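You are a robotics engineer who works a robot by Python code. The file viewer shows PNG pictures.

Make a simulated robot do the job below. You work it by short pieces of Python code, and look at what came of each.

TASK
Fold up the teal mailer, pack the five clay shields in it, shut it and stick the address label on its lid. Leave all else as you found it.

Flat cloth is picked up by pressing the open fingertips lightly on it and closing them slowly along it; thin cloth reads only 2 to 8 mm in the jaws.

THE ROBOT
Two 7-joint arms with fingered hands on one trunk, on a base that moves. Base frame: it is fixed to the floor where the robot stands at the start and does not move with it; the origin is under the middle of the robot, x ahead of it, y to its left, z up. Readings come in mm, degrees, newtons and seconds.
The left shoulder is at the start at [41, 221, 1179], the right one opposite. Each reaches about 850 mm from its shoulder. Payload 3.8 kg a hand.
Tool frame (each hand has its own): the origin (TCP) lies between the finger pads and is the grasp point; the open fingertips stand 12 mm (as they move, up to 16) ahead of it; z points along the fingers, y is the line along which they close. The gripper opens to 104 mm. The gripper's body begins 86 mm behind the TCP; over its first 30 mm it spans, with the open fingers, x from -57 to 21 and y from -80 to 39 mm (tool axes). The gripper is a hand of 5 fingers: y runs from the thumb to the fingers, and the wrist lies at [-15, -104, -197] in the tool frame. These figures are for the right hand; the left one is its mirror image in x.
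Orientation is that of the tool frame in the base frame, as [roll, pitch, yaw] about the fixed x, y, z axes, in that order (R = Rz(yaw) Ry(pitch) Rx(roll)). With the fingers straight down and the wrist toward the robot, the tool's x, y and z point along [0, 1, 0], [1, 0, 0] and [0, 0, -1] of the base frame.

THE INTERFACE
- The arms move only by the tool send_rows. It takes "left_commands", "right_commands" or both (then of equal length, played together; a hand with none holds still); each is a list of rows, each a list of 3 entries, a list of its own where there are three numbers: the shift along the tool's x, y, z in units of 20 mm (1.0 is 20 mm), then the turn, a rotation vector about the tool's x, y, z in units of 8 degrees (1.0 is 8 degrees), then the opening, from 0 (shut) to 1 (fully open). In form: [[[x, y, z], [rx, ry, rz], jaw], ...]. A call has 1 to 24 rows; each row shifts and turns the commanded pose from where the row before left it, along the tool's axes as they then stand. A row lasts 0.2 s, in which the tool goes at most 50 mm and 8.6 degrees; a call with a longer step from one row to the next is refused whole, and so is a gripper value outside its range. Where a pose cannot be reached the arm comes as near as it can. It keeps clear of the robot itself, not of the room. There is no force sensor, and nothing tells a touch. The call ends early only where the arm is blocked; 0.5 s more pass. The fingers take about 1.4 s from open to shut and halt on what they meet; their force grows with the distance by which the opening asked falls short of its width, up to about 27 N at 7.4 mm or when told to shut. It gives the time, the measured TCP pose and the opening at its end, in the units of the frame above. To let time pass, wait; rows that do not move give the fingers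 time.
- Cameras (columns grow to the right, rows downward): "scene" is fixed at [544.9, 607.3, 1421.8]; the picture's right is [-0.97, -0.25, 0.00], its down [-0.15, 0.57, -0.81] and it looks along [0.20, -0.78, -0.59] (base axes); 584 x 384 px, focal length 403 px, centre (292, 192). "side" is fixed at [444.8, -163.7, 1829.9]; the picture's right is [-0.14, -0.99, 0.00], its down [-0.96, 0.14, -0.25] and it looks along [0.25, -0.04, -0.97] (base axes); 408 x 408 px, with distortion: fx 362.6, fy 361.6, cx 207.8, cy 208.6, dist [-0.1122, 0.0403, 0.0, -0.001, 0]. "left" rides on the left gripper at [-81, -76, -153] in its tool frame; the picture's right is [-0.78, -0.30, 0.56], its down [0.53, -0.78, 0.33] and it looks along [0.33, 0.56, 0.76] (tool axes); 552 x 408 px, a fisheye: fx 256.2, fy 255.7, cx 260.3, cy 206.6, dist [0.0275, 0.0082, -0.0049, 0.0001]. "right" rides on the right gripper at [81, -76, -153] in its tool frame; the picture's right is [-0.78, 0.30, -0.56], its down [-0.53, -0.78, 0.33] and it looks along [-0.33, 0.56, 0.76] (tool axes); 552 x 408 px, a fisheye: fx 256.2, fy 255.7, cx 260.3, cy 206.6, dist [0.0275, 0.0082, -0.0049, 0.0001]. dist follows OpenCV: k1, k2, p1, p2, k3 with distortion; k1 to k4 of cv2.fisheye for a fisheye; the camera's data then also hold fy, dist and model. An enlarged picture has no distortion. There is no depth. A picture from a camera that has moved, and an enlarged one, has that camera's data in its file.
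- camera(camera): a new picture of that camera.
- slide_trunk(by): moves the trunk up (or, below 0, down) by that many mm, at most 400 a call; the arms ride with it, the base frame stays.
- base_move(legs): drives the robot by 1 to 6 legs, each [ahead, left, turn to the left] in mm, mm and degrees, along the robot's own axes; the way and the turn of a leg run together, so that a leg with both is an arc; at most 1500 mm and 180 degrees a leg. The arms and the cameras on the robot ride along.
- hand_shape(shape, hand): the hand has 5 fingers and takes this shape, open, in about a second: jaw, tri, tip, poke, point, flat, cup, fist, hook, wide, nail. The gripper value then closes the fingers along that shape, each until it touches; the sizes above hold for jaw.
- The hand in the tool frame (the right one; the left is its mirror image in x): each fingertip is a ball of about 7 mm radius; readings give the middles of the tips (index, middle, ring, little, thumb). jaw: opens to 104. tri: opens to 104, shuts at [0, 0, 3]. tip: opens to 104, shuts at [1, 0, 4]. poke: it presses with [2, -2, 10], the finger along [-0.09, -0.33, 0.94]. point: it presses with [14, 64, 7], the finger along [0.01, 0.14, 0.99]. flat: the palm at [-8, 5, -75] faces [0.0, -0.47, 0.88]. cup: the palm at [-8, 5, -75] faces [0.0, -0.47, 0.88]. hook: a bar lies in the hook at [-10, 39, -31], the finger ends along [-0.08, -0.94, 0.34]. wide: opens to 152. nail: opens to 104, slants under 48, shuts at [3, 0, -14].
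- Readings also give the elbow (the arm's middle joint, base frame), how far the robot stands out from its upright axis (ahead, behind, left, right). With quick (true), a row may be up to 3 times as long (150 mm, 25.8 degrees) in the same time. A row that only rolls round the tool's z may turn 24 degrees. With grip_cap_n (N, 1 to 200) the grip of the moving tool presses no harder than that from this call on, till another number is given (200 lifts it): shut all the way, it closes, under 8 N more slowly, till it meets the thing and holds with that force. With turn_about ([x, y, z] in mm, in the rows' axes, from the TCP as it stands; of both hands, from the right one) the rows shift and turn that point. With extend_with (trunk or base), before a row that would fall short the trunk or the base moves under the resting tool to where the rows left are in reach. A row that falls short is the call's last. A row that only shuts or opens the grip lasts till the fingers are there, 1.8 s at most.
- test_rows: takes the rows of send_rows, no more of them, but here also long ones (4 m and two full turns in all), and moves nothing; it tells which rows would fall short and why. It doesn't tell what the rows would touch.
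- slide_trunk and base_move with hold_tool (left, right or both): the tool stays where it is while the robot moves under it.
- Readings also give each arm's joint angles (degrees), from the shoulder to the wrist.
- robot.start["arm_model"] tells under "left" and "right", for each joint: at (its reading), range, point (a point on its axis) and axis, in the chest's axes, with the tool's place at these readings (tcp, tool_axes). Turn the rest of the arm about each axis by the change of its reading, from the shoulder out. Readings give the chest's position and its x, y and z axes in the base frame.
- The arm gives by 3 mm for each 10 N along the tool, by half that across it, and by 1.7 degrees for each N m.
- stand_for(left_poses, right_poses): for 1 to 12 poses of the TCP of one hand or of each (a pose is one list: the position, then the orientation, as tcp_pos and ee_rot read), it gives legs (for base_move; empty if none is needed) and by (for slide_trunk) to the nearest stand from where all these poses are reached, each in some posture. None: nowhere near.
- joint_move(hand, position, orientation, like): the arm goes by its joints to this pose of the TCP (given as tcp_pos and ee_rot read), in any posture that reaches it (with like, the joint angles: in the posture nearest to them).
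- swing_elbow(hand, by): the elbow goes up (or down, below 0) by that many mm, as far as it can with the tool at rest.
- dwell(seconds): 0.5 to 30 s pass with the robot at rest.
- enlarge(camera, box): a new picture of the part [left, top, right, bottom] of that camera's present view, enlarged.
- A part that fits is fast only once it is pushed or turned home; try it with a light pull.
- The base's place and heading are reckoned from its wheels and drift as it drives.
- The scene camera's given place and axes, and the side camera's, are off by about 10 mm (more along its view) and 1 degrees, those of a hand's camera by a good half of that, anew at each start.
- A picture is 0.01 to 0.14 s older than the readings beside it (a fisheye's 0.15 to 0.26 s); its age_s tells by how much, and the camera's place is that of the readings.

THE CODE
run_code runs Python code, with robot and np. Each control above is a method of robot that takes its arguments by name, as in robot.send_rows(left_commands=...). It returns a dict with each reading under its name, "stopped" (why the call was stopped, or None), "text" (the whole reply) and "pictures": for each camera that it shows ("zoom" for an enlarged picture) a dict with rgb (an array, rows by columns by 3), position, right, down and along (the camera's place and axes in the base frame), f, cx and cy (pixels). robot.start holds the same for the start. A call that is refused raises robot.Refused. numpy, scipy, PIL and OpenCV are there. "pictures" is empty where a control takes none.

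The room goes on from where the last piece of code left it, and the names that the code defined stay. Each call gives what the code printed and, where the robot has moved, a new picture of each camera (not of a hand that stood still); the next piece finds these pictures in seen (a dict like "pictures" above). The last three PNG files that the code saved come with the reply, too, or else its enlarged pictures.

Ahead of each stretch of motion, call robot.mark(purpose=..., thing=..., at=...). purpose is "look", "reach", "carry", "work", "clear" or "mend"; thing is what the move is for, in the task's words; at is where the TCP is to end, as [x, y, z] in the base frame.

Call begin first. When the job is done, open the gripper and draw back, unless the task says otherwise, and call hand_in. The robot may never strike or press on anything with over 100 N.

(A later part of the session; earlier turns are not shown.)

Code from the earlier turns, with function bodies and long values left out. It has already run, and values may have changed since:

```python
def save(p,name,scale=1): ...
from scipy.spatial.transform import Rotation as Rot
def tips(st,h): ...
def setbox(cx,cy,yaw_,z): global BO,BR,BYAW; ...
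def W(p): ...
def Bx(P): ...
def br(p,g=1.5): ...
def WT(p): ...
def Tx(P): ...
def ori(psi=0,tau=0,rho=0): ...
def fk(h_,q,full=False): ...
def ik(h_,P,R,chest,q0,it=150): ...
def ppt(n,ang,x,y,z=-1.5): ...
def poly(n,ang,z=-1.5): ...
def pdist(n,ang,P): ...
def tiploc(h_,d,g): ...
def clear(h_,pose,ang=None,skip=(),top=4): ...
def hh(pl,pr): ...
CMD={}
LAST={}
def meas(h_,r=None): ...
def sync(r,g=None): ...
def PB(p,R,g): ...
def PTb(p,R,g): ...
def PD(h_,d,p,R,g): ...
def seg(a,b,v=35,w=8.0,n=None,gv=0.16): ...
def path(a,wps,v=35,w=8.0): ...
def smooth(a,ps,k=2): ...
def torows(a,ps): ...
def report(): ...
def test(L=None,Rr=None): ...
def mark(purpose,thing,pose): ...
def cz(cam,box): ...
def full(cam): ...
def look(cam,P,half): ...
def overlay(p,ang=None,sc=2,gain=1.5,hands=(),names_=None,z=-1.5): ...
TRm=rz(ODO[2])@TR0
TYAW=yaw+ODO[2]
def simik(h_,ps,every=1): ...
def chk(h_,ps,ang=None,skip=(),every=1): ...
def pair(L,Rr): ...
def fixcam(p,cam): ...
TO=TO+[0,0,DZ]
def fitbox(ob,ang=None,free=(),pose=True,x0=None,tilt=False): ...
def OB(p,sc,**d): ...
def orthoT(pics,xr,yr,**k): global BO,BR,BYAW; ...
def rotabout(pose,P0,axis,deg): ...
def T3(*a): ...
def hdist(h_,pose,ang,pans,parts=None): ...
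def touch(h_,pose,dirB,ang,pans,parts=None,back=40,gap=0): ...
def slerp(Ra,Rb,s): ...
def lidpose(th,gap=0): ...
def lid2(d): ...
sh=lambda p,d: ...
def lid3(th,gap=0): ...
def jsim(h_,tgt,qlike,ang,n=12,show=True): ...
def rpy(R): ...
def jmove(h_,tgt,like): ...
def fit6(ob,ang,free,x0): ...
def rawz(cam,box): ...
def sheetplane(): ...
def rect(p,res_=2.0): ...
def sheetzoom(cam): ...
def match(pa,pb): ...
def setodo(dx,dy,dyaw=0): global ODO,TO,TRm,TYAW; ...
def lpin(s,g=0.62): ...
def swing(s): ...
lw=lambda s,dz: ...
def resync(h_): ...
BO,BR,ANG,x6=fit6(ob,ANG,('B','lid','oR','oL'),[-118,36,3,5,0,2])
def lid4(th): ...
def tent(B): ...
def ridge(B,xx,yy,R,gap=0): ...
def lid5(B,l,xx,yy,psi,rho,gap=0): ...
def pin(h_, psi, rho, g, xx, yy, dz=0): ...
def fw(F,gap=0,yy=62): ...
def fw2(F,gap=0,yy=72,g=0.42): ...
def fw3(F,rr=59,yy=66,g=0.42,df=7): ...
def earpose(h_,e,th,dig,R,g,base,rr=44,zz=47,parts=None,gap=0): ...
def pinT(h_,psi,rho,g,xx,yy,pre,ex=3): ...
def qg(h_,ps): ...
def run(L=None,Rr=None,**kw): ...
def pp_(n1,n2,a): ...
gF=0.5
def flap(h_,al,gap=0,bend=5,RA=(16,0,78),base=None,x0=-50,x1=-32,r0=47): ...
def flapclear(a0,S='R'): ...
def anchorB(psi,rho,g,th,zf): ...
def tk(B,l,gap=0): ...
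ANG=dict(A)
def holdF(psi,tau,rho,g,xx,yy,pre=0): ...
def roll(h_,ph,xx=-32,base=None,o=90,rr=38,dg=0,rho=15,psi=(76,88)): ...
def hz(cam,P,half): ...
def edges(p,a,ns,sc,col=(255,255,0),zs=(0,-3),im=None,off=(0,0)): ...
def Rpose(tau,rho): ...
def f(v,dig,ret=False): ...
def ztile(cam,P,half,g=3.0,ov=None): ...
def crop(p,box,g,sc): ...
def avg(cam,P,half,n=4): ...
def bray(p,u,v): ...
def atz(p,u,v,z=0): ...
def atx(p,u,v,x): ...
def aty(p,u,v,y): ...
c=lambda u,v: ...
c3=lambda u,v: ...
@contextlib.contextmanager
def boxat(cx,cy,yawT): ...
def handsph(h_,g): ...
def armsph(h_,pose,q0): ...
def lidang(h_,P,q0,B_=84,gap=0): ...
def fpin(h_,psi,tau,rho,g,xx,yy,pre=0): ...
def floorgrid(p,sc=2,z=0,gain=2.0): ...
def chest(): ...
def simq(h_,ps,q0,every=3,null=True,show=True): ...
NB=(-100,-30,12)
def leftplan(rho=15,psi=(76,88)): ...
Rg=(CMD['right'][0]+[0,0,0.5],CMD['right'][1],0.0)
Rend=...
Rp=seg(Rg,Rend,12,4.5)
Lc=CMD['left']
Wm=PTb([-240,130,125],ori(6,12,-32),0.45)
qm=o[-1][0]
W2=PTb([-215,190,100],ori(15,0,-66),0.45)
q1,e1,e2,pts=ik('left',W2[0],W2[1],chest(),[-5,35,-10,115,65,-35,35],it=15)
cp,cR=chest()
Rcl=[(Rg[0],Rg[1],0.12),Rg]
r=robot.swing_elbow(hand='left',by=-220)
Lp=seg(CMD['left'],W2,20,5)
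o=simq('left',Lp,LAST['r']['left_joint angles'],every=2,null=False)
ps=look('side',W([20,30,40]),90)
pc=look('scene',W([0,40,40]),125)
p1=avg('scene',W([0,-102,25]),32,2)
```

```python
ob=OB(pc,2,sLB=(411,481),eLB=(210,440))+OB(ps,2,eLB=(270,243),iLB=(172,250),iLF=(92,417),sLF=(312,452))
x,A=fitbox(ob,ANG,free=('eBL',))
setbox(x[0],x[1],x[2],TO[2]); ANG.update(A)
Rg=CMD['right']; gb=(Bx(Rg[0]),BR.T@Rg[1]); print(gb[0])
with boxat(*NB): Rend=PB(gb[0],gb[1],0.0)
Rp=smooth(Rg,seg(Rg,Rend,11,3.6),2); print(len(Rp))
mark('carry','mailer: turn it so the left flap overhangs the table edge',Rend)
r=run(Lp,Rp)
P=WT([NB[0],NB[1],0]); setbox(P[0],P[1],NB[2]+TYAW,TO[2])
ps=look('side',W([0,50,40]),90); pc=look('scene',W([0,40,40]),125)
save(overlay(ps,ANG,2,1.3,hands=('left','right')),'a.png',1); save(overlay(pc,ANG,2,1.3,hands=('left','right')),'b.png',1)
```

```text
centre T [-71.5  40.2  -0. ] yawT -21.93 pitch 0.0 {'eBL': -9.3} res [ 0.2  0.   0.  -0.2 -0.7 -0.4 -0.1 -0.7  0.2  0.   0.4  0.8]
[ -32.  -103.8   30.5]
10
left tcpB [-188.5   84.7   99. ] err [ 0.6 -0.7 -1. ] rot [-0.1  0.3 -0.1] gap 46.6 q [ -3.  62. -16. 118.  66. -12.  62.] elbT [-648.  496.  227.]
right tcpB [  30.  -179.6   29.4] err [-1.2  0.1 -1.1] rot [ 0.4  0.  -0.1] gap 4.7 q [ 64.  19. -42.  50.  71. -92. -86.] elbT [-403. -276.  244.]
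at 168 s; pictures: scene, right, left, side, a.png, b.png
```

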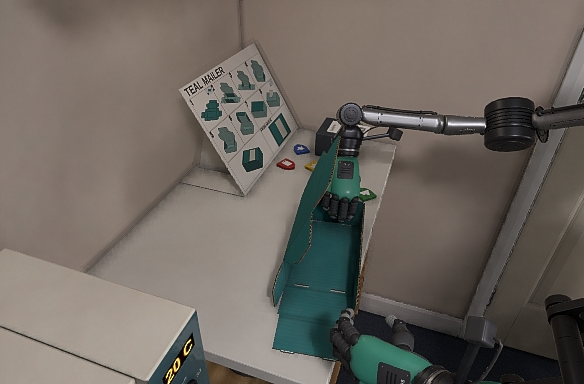

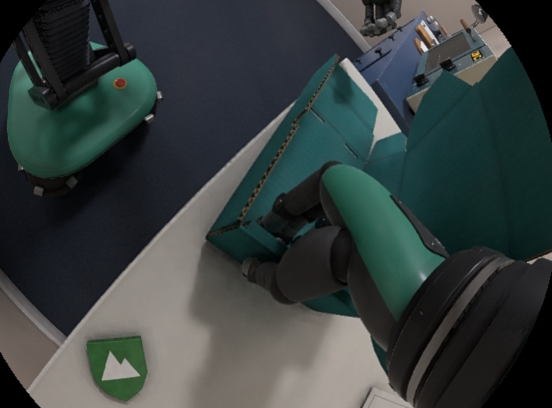

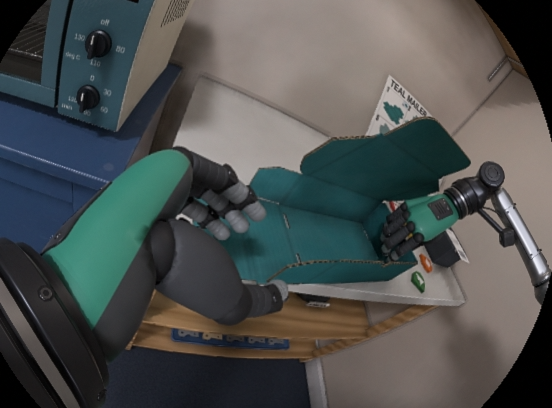

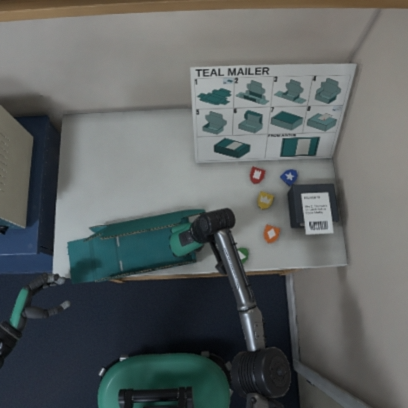

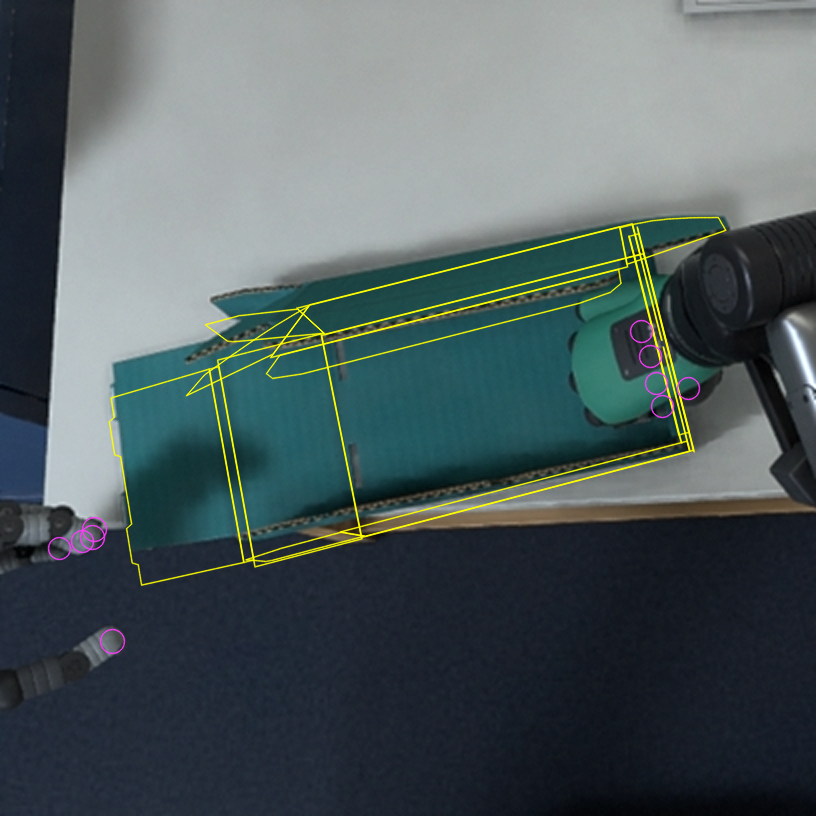

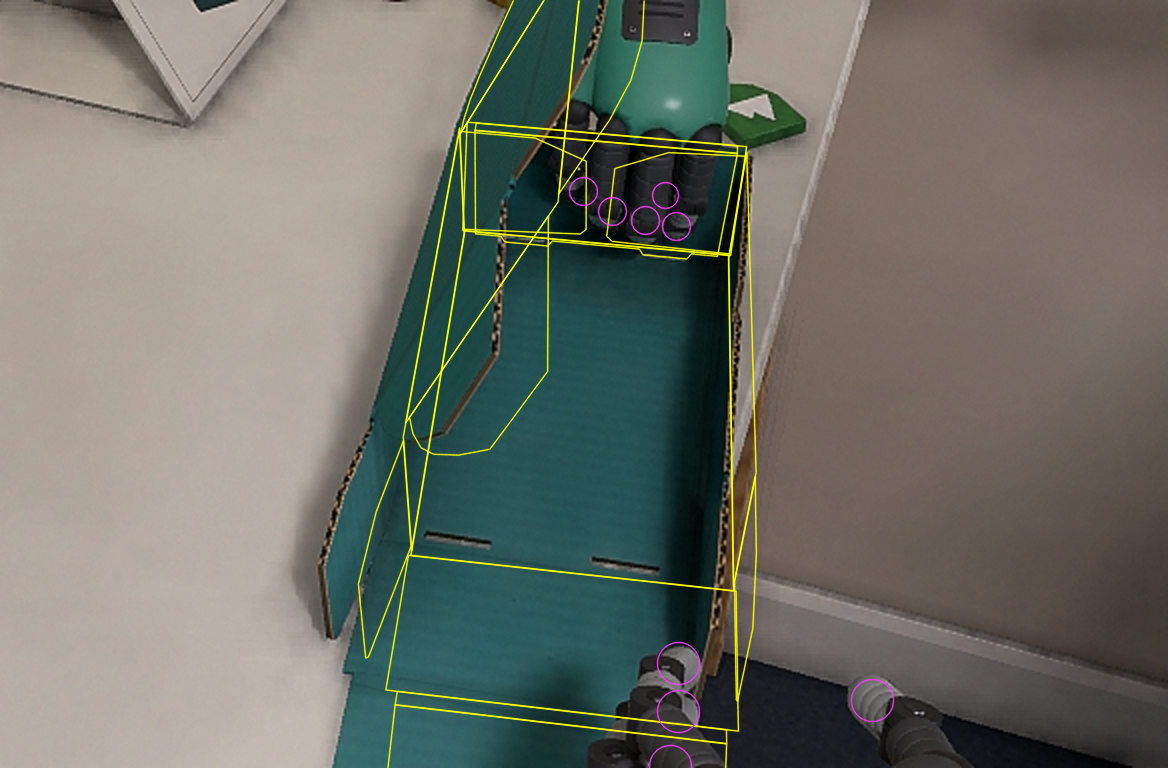

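```python
ob=OB(pc,2,sLB=(458,540),sLF=(626,564),eLB=(322,562))+OB(ps,2,eLB=(211,299),iLB=(114,362),iLF=(136,548),sLF=(355,466),wLm=(186,358),wRm=(728,228))
x,A=fitbox(ob,ANG,free=('eBL','lid','wL'))
setbox(x[0],x[1],x[2],TO[2]); ANG.update(A)
Rg=CMD['right']; gb=(Bx(Rg[0]),BR.T@Rg[1]); print(gb[0])
with boxat(-101,-30,12.7): Rend=PB(gb[0],gb[1],0.0)
Rp=seg(Rg,Rend,6,1.8); print(len(Rp),Tx(Rend[0])-Tx(Rg[0]))
mark('carry','mailer: turn it so the left flap overhangs the table edge',Rend)
r=run(None,Rp)
P=WT([-101,-30,0]); setbox(P[0],P[1],12.7+TYAW,TO[2])
ps=look('side',W([0,50,40]),90); pc=look('scene',W([0,40,40]),125)
save(overlay(ps,ANG,2,1.3,hands=('left','right')),'a.png',1); save(overlay(pc,ANG,2,1.3,hands=('left','right')),'b.png',1)
```

```text
centre T [-93.  -30.3   0. ] yawT 8.33 pitch -0.0 {'eBL': -8.8, 'lid': 25.9, 'wL': 14.6} res [-0.2 -0.7 -0.5  0.3 -0.2  1.4  0.5 -0.1  0.1 -0.1 -2.3  1.2  1.1 -0.5 -0.5  0.3  2.1 -0.5]
[ -32.2 -104.3   30.5]
3 [ 0.3 -0.6  0. ]
left tcpB [-88.7 234.8  99. ] err [ 0.1 -0.8 -1. ] rot [ 0.1  0.3 -0.1] gap 46.6 q [ -3.  62. -16. 118.  66. -12.  62.] elbT [-646.  498.  229.]
right tcpB [ -33.3 -103.5   29.4] err [-1.3  1.4 -1.1] rot [-0.2 -0.3  0.1] gap 4.6 q [ 65.  17. -43.  47.  71. -93. -91.] elbT [-399. -267.  246.]
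at 169 s; pictures: scene, right, side, a.png, b.png
```

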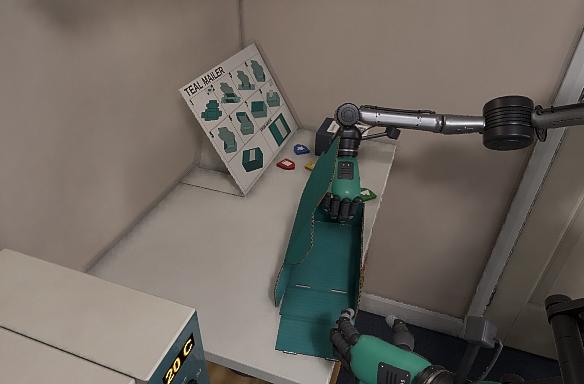

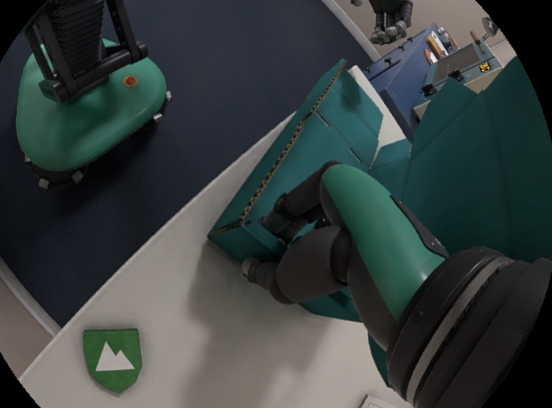

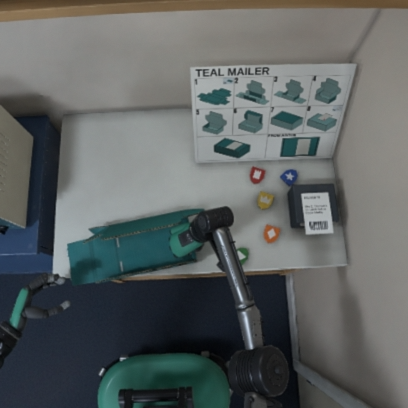

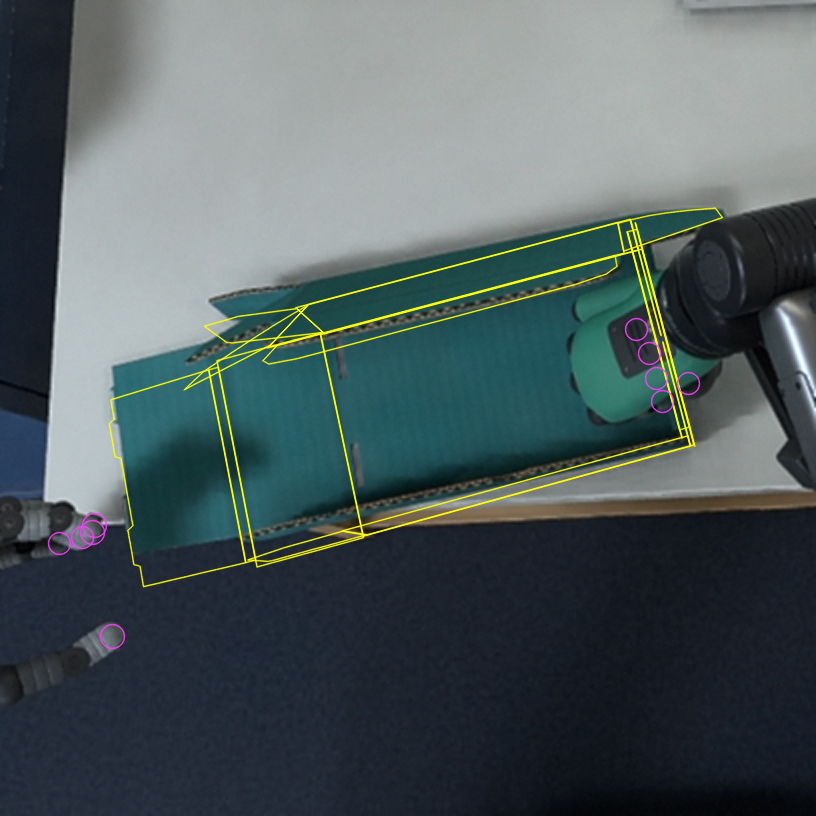

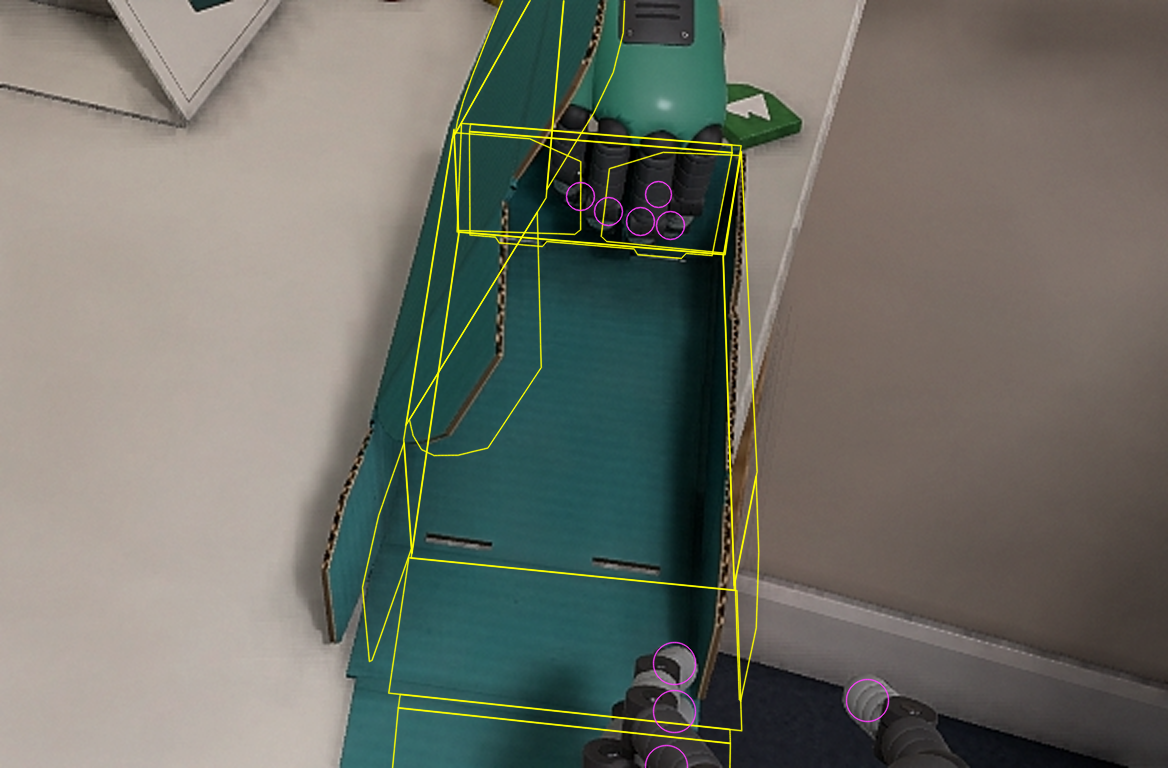

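```python
Rg=CMD['right']; Rend=(Rg[0]+TRm@np.array([-8.,0,-1.5]),Rg[1],0.0)
Rp=seg(Rg,Rend,2.5)
mark('carry','mailer: bring the left flap over the table edge',Rend)
r=run(None,Rp,grip_cap_n=200)
ps=look('side',W([0,50,40]),90); pc=look('scene',W([0,40,40]),125)
save(overlay(ps,ANG,2,1.3,hands=('left','right')),'a.png',1); save(overlay(pc,ANG,2,1.3,hands=('left','right')),'b.png',1)
print(Bx(tips(LAST['r'],'right')))
```

```text
left tcpB [-62.9 239.   99. ] err [-0.1 -0.6 -1. ] rot [ 0.1  0.2 -0.1] gap 46.6 q [ -3.  62. -16. 118.  66. -12.  62.] elbT [-646.  496.  229.]
right tcpB [ -40.4 -102.7   27.2] err [-0.4 -0.2 -1.8] rot [-0.1 -0.4  0.1] gap 3.2 q [ 63.  19. -42.  51.  71. -93. -89.] elbT [-404. -277.  238.]
[[ -45.5  -95.9   21.5]
 [ -30.2  -96.    23.1]
 [ -13.6  -96.3   28.5]
 [   0.8  -93.3   38.4]
 [ -38.7 -114.1   27.2]]
at 170 s; pictures: scene, right, side, a.png, b.png
```

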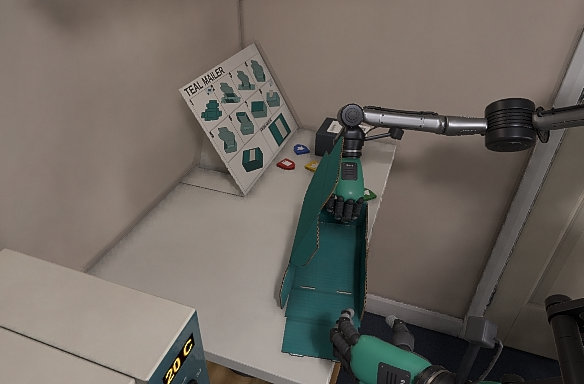

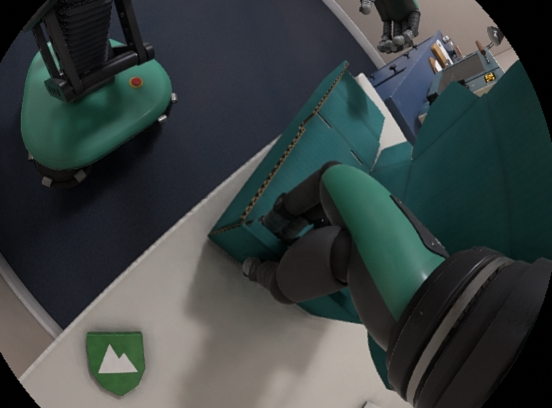

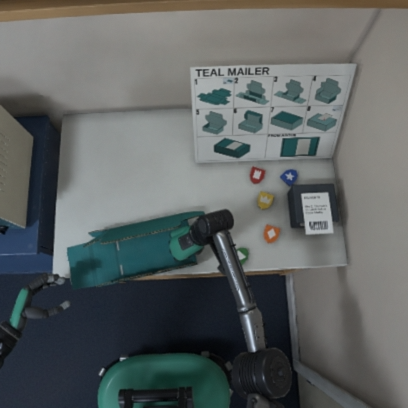

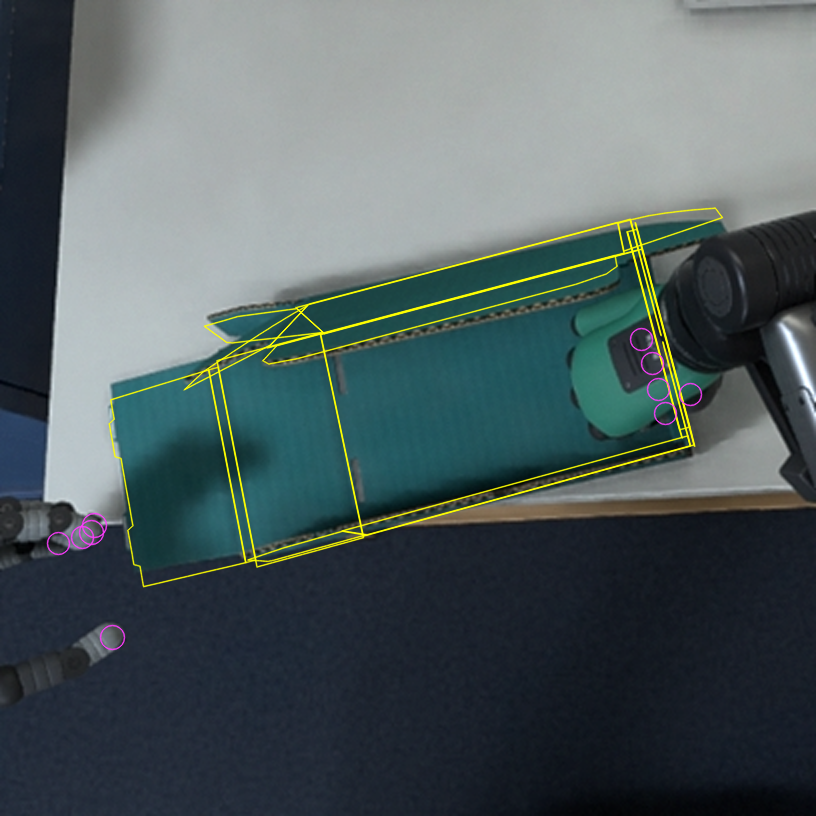

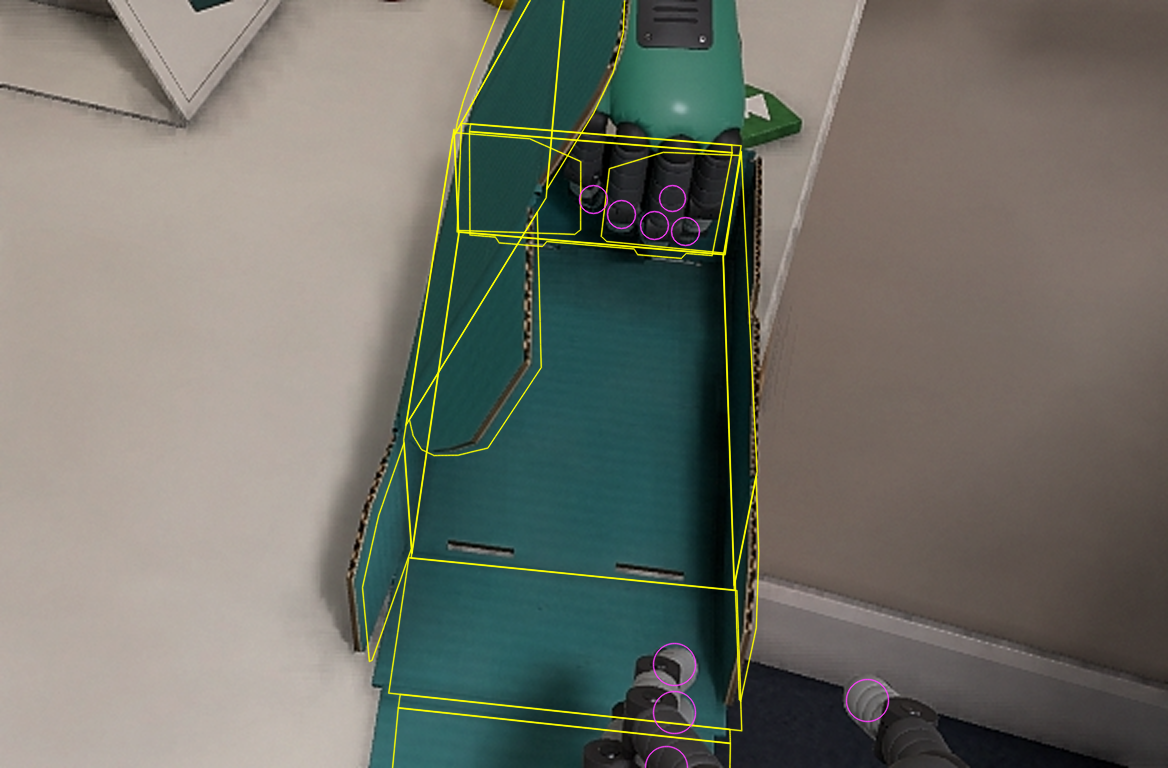

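```python
ob=OB(pc,2,sLB=(481,548),sLF=(650,571),eLB=(351,574))+OB(ps,2,eLB=(207,318),iLB=(112,384),iLF=(137,570),sLF=(358,480),sLB=(341,372))
x,A=fitbox(ob,ANG,free=('eBL',))
setbox(x[0],x[1],x[2],TO[2]); ANG.update(A)
print(Tx(W([[-57,231,0],[-61,248,0]])))
A1=dict(ANG,B=84,lid=0,eBL=75,eFL=75)
for RA,x0,r0 in [((13,0,58),-57,48),((13,0,58),-58,52),((18,0,58),-57,52),((20,0,50),-57,52),((13,0,45),-57,52),((25,0,58),-57,52)]:
    print(RA,x0,r0,[clear('left',flap('left',al,RA=RA,x0=x0,r0=r0,base=A1,gap=g_)[0],top=1) for al,g_ in((0,5),(0,0),(8,0),(14,0),(21,0))])
```

```text
centre T [-102.4  -30.3    0. ] yawT 9.99 pitch -0.0 {'eBL': -8.7} res [-0.2 -0.4 -0.3 -0.4  0.   1.8  1.  -0.4 -0.  -0.6 -0.8  0.9  0.5 -0.1  0.2  0.3]
[[-198.6  187.3    0. ]
 [-205.5  203.4    0. ]]
(13, 0, 58) -57 48 [[(-5.6, 'table', 'md0')], [(-5.6, 'table', 'md0')], [(-5.0, 'table', 'md0')], [(-0.7, 'table', 'rg1')], [(5.6, 'table', 'lt2')]]
(13, 0, 58) -58 52 [[(-3.9, 'table', 'md0')], [(-3.9, 'table', 'md0')], [(-2.6, 'table', 'md0')], [(1.1, 'table', 'rg1')], [(7.2, 'table', 'lt2')]]
(18, 0, 58) -57 52 [[(-8.7, 'table', 'md0')], [(-8.7, 'table', 'md0')], [(-6.8, 'table', 'md0')], [(-3.8, 'table', 'rg1')], [(3.5, 'table', 'lt1')]]
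(20, 0, 50) -57 52 [[(-10.0, 'table', 'md0')], [(-10.0, 'table', 'md0')], [(-7.4, 'table', 'rg0')], [(-4.2, 'table', 'rg1')], [(5.1, 'table', 'lt2')]]
(13, 0, 45) -57 52 [[(-4.8, 'table', 'md0')], [(-4.8, 'table', 'md0')], [(-2.2, 'table', 'md1')], [(1.5, 'table', 'rg1')], [(10.3, 'table', 'lt2')]]
(25, 0, 58) -57 52 [[(-13.3, 'table', 'md0')], [(-13.7, 'table', 'md0')], [(-12.0, 'table', 'rg0')], [(-9.1, 'table', 'rg1')], [(0.4, 'table', 'lt2')]]
at 170 s; pictures: none, as the robot has not moved
```

```python
CHOFF=TRm@np.array([70.,0,0])
for RA in [(5,0,58),(0,0,58),(-5,0,58),(-5,0,50),(0,8,58),(5,10,58),(-10,0,58),(0,0,45),(0,0,70),(5,15,65)]:
    Ps=[flap('left',al,RA=RA,x0=-57,r0=52,base=A1,gap=g_) for al,g_ in((0,5),(0,0),(8,0),(14,0),(21,0),(28,0))]
    q,e1,e2,pts=ik('left',Ps[0][0][0],Ps[0][0][1],chest(),[-16,49,-8,109,104,-30,-3],it=20)
    print(RA,[clear('left',P,top=1)[0][::2] for P,a in Ps],np.round(Bx(Ps[1][0][0]+Ps[1][0][1]@tiploc('left','ix',gF))),np.round(q))
```

```text
(5, 0, 58) [(1.5, 'md0'), (1.5, 'md0'), (2.6, 'md0'), (6.7, 'rg1'), (11.5, 'rg1'), (21.3, 'lt2')] [-57. 235. -28.] [-20.  43.  -7. 108. 100. -25.  -4.]
(0, 0, 58) [(5.6, 'md0'), (5.6, 'md0'), (6.7, 'md1'), (10.4, 'rg1'), (13.0, 'rg1'), (22.2, 'lt2')] [-57. 235. -27.] [-22.  46. -10. 111.  95. -16.   4.]
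(-5, 0, 58) [(9.6, 'ix1'), (9.6, 'ix1'), (10.5, 'md1'), (13.0, 'md1'), (14.7, 'rg1'), (23.3, 'lt2')] [-57. 235. -26.] [-23.  48. -13. 114.  73.  -8.  28.]
(-5, 0, 50) [(9.1, 'ix1'), (9.1, 'ix1'), (10.7, 'md1'), (13.4, 'md1'), (17.1, 'rg2'), (27.1, 'lt2')] [-57. 235. -32.] [-25.  38.  -6. 118.  49. -22.  39.]
(0, 8, 58) [(11.0, 'ix1'), (11.0, 'ix1'), (11.3, 'md1'), (13.2, 'rg1'), (14.9, 'rg2'), (23.5, 'lt2')] [-57. 235. -26.] [-25.  44. -12. 113.  82.  -5.  13.]
(5, 10, 58) [(8.9, 'md0'), (8.9, 'md0'), (9.3, 'md1'), (10.6, 'rg1'), (13.7, 'rg2'), (22.7, 'lt2')] [-57. 235. -27.] [-25.  37.  -7. 111.  98. -15.  -8.]
(-10, 0, 58) [(11.0, 'ix1'), (11.0, 'ix1'), (13.4, 'md1'), (15.2, 'md1'), (16.7, 'rg1'), (24.6, 'lt2')] [-57. 235. -25.] [-27.  33.  -5. 116.  60. -16.  31.]
(0, 0, 45) [(5.2, 'md0'), (5.2, 'md0'), (7.1, 'md1'), (11.2, 'md1'), (15.8, 'rg2'), (26.7, 'rg2')] [-57. 235. -38.] [-21.  44.  -9. 117.  49. -24.  40.]
(0, 0, 70) [(5.5, 'md0'), (5.5, 'md0'), (5.6, 'md0'), (9.2, 'rg1'), (9.3, 'rg1'), (16.4, 'lt1')] [-57. 235. -21.] [-22.  30.  -0. 104. 112. -32. -17.]
(5, 15, 65) [(11.0, 'md1'), (11.0, 'md1'), (11.0, 'md1'), (12.0, 'rg1'), (12.9, 'rg1'), (20.6, 'lt2')] [-57. 235. -22.] [-27.  22.   0. 109. 107. -22. -23.]
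at 170 s; pictures: none, as the robot has not moved
```

```python
CHOFF=np.zeros(3); RAL=(-6,0,48)
ps0=look('side',W([0,-50,60]),70)
mark('reach','mailer: come nearer so the right hand can hold it for the left side',CMD['right'])
r=robot.base_move(legs=[[70,0,0]],hold_tool='right'); LAST['r']=r; print(r['stopped'],r['robot x, y, heading']); 
print(Bx(meas('right')[0])-Bx(CMD['right'][0])); resync('left'); resync('right'); report()
ps=look('side',W([0,50,40]),90); pc=look('scene',W([0,40,40]),125)
save(overlay(ps,ANG,2,1.3,hands=('left','right')),'a.png',1); save(overlay(pc,ANG,2,1.3,hands=('left','right')),'b.png',1)
pl=hz('left',W([0,100,30]),130); save(overlay(pl,ANG,2,1.5,hands=('left','right')),'c.png',1)
```

```text
None [96.0, 57.2, -5.6]
[-1.  -0.4  0.1]
left tcpB [ -3.1 222.4  98.1] err [0. 0. 0.] rot [0. 0. 0.] gap 46.6 q [ -3.  62. -16. 118.  66. -12.  62.] elbT [-574.  499.  228.]
right tcpB [ -34.6 -104.7   29.1] err [0. 0. 0.] rot [0. 0. 0.] gap 3.2 q [ 50.  30. -39.  79.  73. -95. -77.] elbT [-382. -328.  201.]
at 172 s; pictures: scene, left, side, a.png, b.png, c.png
```

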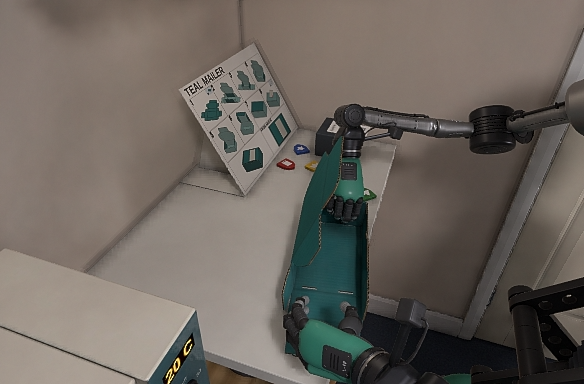

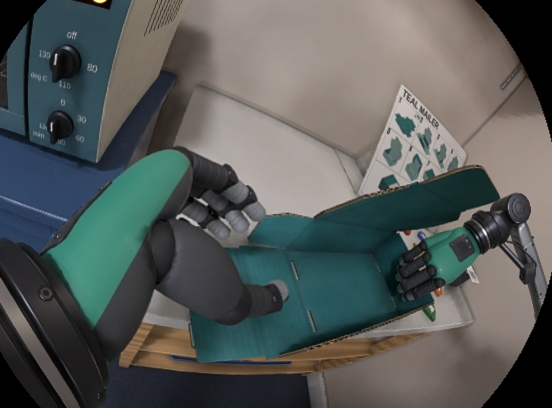

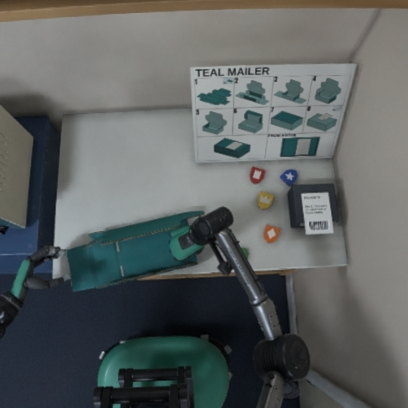

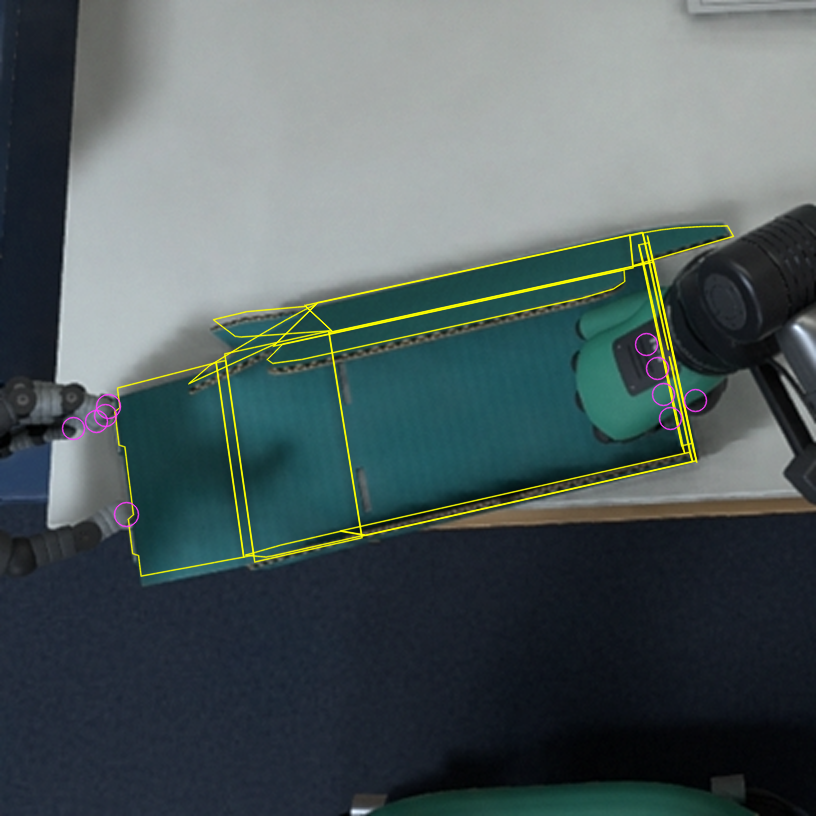

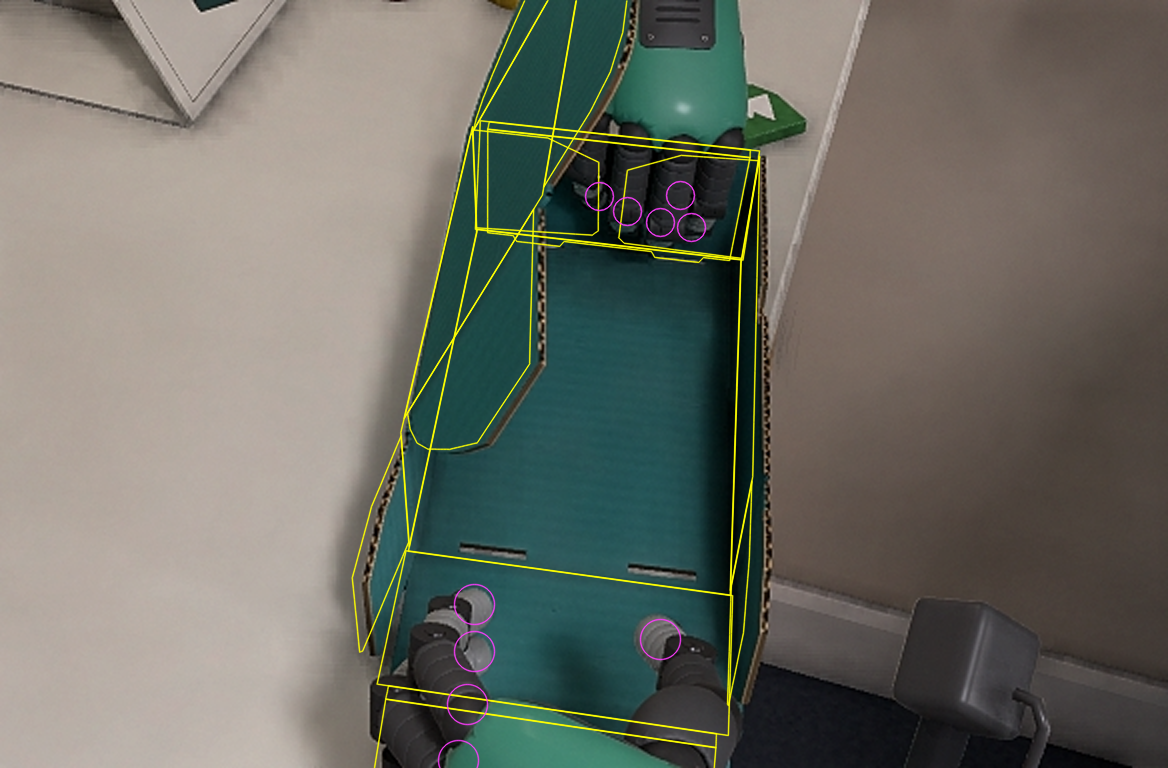

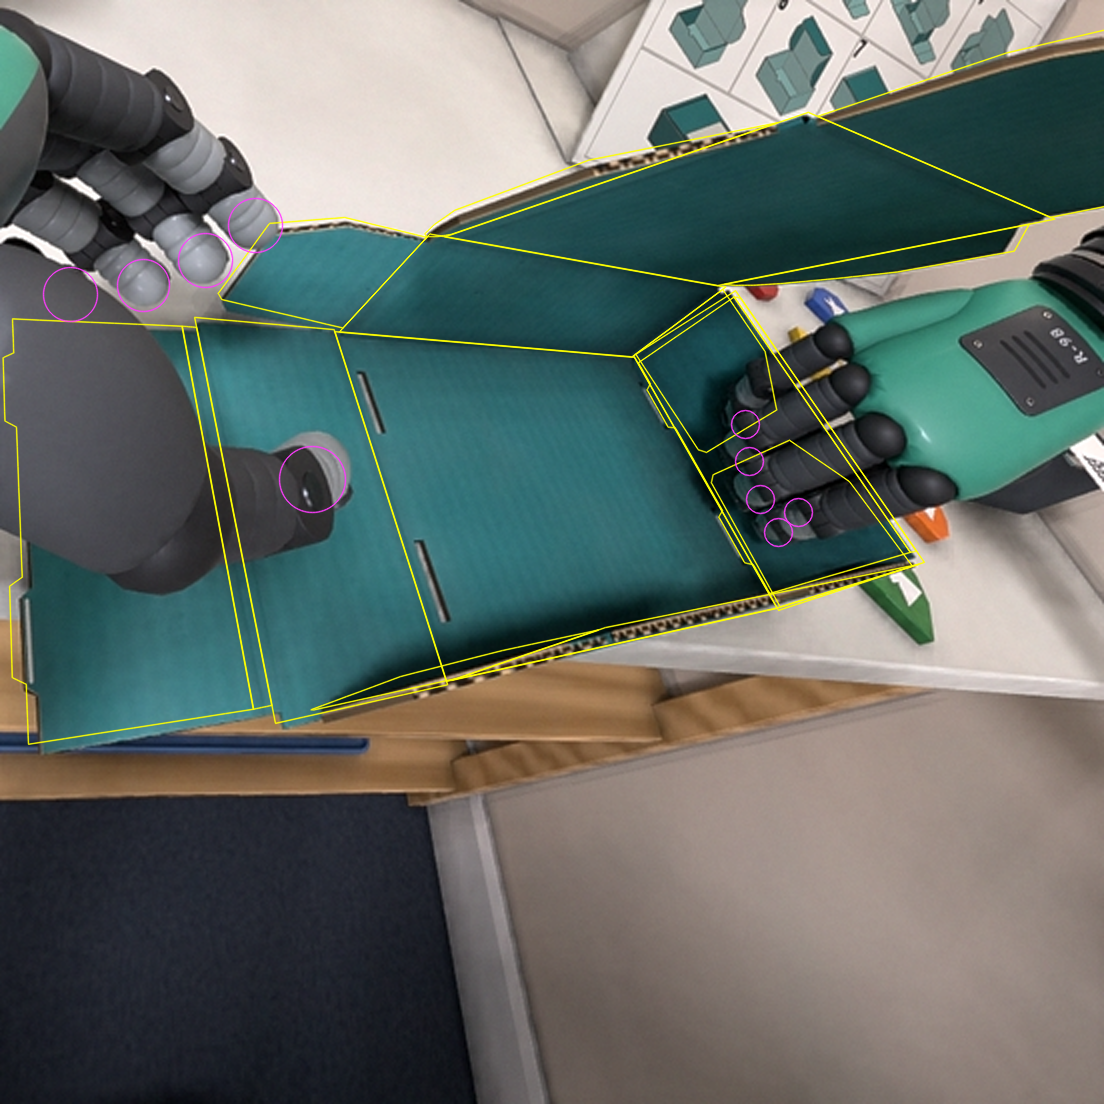

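```python
ob=OB(pc,2,sLB=(493,550),sLF=(662,572),eLB=(366,577))+OB(ps,2,eLB=(215,324),iLF=(141,585),sLF=(363,489),sLB=(346,381),wLm=(190,392),wRm=(734,237))
x,A=fitbox(ob,ANG,free=('eBL','lid'))
setbox(x[0],x[1],x[2],TO[2]); ANG.update(A)
Rc=CMD['right']; print(Bx(Rc[0]),Rot.from_matrix((BR@ori(88,-10,0)).T@Rc[1]).as_rotvec(degrees=True))
gp=0.4
a0=(Rc[0]+[0,0,2],Rc[1],0.25)
a1=PB([-34,-104,58],ori(89,-12,-6),gp); a2=PB([-31,-98,79],ori(88,-14,-12),gp); a3=PB([-26,-66,72],ori(88,-14,-14),gp)
a4=fpin('right',90,-12,-12,gp,-8,-18,-14); a5=fpin('right',90,-12,-12,gp,-8,-18,7)
lean=[fpin('right',90,-12,rho,gp,-8+(rho+12)*0.12,-18,7.5) for rho in np.linspace(-12,16,8)[1:]]
Rp=[a0]+smooth(a0,path(a0,[(a1,16),(a2,14),(a3,18),(a4,20)]),1)+seg(a4,a5,7)
for p in Rp: print(np.round(Bx(p[0])),clear('right',p,ANG,skip=('table',),top=3))
qR=np.array(LAST['r']['right_joint angles'])
for p in lean: print(lidang('right',p,qR),clear('right',p,dict(ANG,B=84,lid=-5),skip=('table','base','lid','tk','wR'),top=2))
test(None,Rp+lean)
```

```text
centre T [-104.7  -30.8    0. ] yawT 10.55 pitch -0.0 {'eBL': -10.2, 'lid': 26.0} res [ 0.1 -0.6  0.1 -0.7 -1.5  1.4 -1.2  1.2  0.8 -1.   1.2  0.3  0.2  0.8 -0.1 -0.6 -0.3  0.7]
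[ -33.3 -104.3   29.1] [-0.1 -1.7 -8.8]
[ -33. -104.   31.] [(2.7, 'oR', 'th1'), (2.7, 'sR', 'th1'), (5.7, 'eFR', 'th1')]
[ -34. -104.   45.] [(6.9, 'oR', 'th1'), (6.9, 'sR', 'th1'), (10.6, 'eFR', 'th2')]
[ -34. -103.   57.] [(12.1, 'oR', 'th2'), (12.1, 'sR', 'th2'), (14.2, 'lid', 'palm')]
[ -33. -101.   68.] [(13.0, 'oR', 'th2'), (13.0, 'sR', 'th2'), (13.8, 'tk', 'palm')]
[-31. -95.  75.] [(10.7, 'oR', 'th2'), (10.7, 'sR', 'th2'), (13.2, 'tk', 'palm')]
[-28. -82.  75.] [(4.3, 'oR', 'th2'), (4.3, 'sR', 'th2'), (6.5, 'iR', 'th2')]
[-26. -68.  69.] [(0.2, 'iR', 'th2'), (0.2, 'sR', 'th2'), (5.2, 'oR', 'th2')]
[-24. -59.  58.] [(6.6, 'iR', 'th2'), (6.9, 'sR', 'th2'), (10.7, 'eFR', 'th2')]
[-23. -52.  45.] [(13.8, 'iR', 'th2'), (14.3, 'tk', 'flange'), (14.4, 'sR', 'th2')]
[-21. -44.  31.] [(14.0, 'base', 'ix2'), (14.5, 'tk', 'wrist'), (17.7, 'F', 'ix0')]
[-21. -44.  24.] [(7.0, 'base', 'ix2'), (13.9, 'tk', 'wrist'), (15.2, 'F', 'ix0')]
[-21. -44.  17.] [(0.0, 'base', 'ix2'), (13.1, 'F', 'ix0'), (14.2, 'tk', 'wrist')]
[-21. -44.  10.] [(-7.0, 'base', 'ix2'), (11.5, 'F', 'ix0'), (15.3, 'tk', 'wrist')]
(np.float64(30.0), 'tk', 'house', array([ -35., -105.,  224.]), array([ 53.,  33., -55.,  87.,  73., -76., -63.]), 0) [(16.6, 'F', 'ix0'), (21.0, 'iR', 'th2')]
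(np.float64(28.0), 'tk', 'house', array([ -19., -105.,  224.]), array([ 56.,  31., -57.,  82.,  76., -78., -63.]), 0) [(21.0, 'iR', 'th2'), (21.9, 'F', 'ix0')]
(np.float64(22.0), 'tk', 'house', array([  -3., -105.,  224.]), array([ 59.,  29., -59.,  77.,  79., -81., -63.]), 0) [(21.0, 'iR', 'th2'), (24.8, 'eFR', 'th2')]
(np.float64(17.0), 'tk', 'house', array([  14., -105.,  223.]), array([ 62.,  27., -61.,  72.,  82., -83., -64.]), 0) [(21.0, 'iR', 'th2'), (24.8, 'eFR', 'th2')]
(np.float64(11.0), 'tk', 'house', array([  30., -105.,  221.]), array([ 65.,  24., -63.,  66.,  85., -86., -65.]), 0) [(21.0, 'B', 'lt0'), (21.0, 'iR', 'th2')]
(np.float64(6.0), 'lid', 'flange', array([ 36., -71., 175.]), array([ 67.,  21., -65.,  59.,  88., -88., -67.]), 0) [(15.4, 'B', 'lt0'), (21.0, 'iR', 'th2')]
(np.float64(-1.0), 'lid', 'flange', array([ 49., -71., 173.]), array([ 70.,  17., -66.,  51.,  90., -91., -68.]), 0) [(9.4, 'B', 'lt0'), (21.0, 'iR', 'th2')]
right 20 every row is in reach
right fingertips at the last pose, as now bent (base frame): [[592.0, -81.0, 814.0], [608.0, -80.0, 810.0], [625.0, -81.0, 810.0], [642.0, -77.0, 817.0], [600.0, -99.0, 818.0]]
at 172 s; pictures: scene, side
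```

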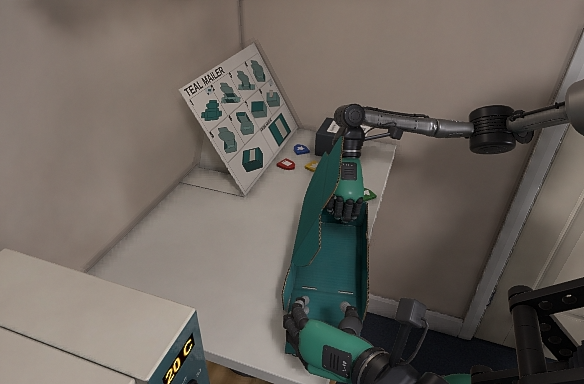

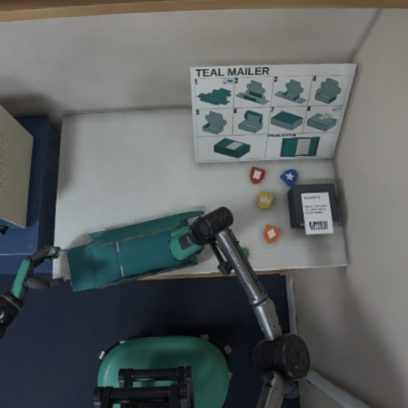

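```python
a0=(Rc[0],Rc[1],0.26)
a1=PB([-35,-105,60],ori(92,-12,-6),gp); a2=PB([-33,-99,87],ori(88,-14,-12),gp); a3=PB([-28,-60,82],ori(88,-14,-14),gp)
Rp=[a0]+smooth(a0,path(a0,[(a1,16),(a2,14),(a3,20),(a4,22)]),1)+seg(a4,a5,7)
print([clear('right',p,ANG,skip=('table','base'),top=1)[0] for p in Rp])
assert min(clear('right',p,ANG,skip=('table','base'),top=1)[0][0] for p in Rp[2:])>6
mark('work','mailer: pin its floor and hold the lid upright for the left side',lean[-1])
r=run(None,Rp+lean)
ANG.update(B=84,lid=-1)
print(Bx(tips(LAST['r'],'right')))
ps=look('side',W([0,50,40]),90); pc=look('scene',W([0,20,60]),125)
save(overlay(ps,ANG,2,1.3,hands=('left','right')),'a.png',1); save(overlay(pc,ANG,2,1.3,hands=('left','right')),'b.png',1)
pl=hz('left',W([20,60,60]),130); save(overlay(pl,ANG,2,1.5,hands=('left','right')),'c.png',1)
```

```text
[(2.5, 'oR', 'th1'), (7.5, 'oR', 'th1'), (12.3, 'F', 'ix1'), (13.5, 'tk', 'palm'), (12.1, 'tk', 'palm'), (11.6, 'tk', 'palm'), (10.1, 'iR', 'th2'), (10.7, 'iR', 'th2'), (13.6, 'tk', 'flange'), (14.5, 'tk', 'wrist'), (13.9, 'tk', 'wrist'), (13.1, 'F', 'ix0'), (11.5, 'F', 'ix0')]
left tcpB [  1.  223.4 100. ] err [-0.4  0.8  1.9] rot [-0.1 -0.1  0.1] gap 46.6 q [ -3.  62. -17. 118.  66. -12.  62.] elbT [-576.  497.  228.]
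right tcpB [-10.7 -41.8  18. ] err [1.8 2.5 5.1] rot [ 0.5 -1.1  0.2] gap 41.9 q [ 62.  13. -47.  52.  72. -99. -70.] elbT [-333. -241.  231.]
[[-19.1 -14.3  11.1]
 [ -2.8 -16.1   5.4]
 [ 13.9 -15.5   6.7]
 [ 30.8  -9.6  12.2]
 [-10.1 -71.2  20.7]]
at 178 s; pictures: scene, right, side, a.png, b.png, c.png
```

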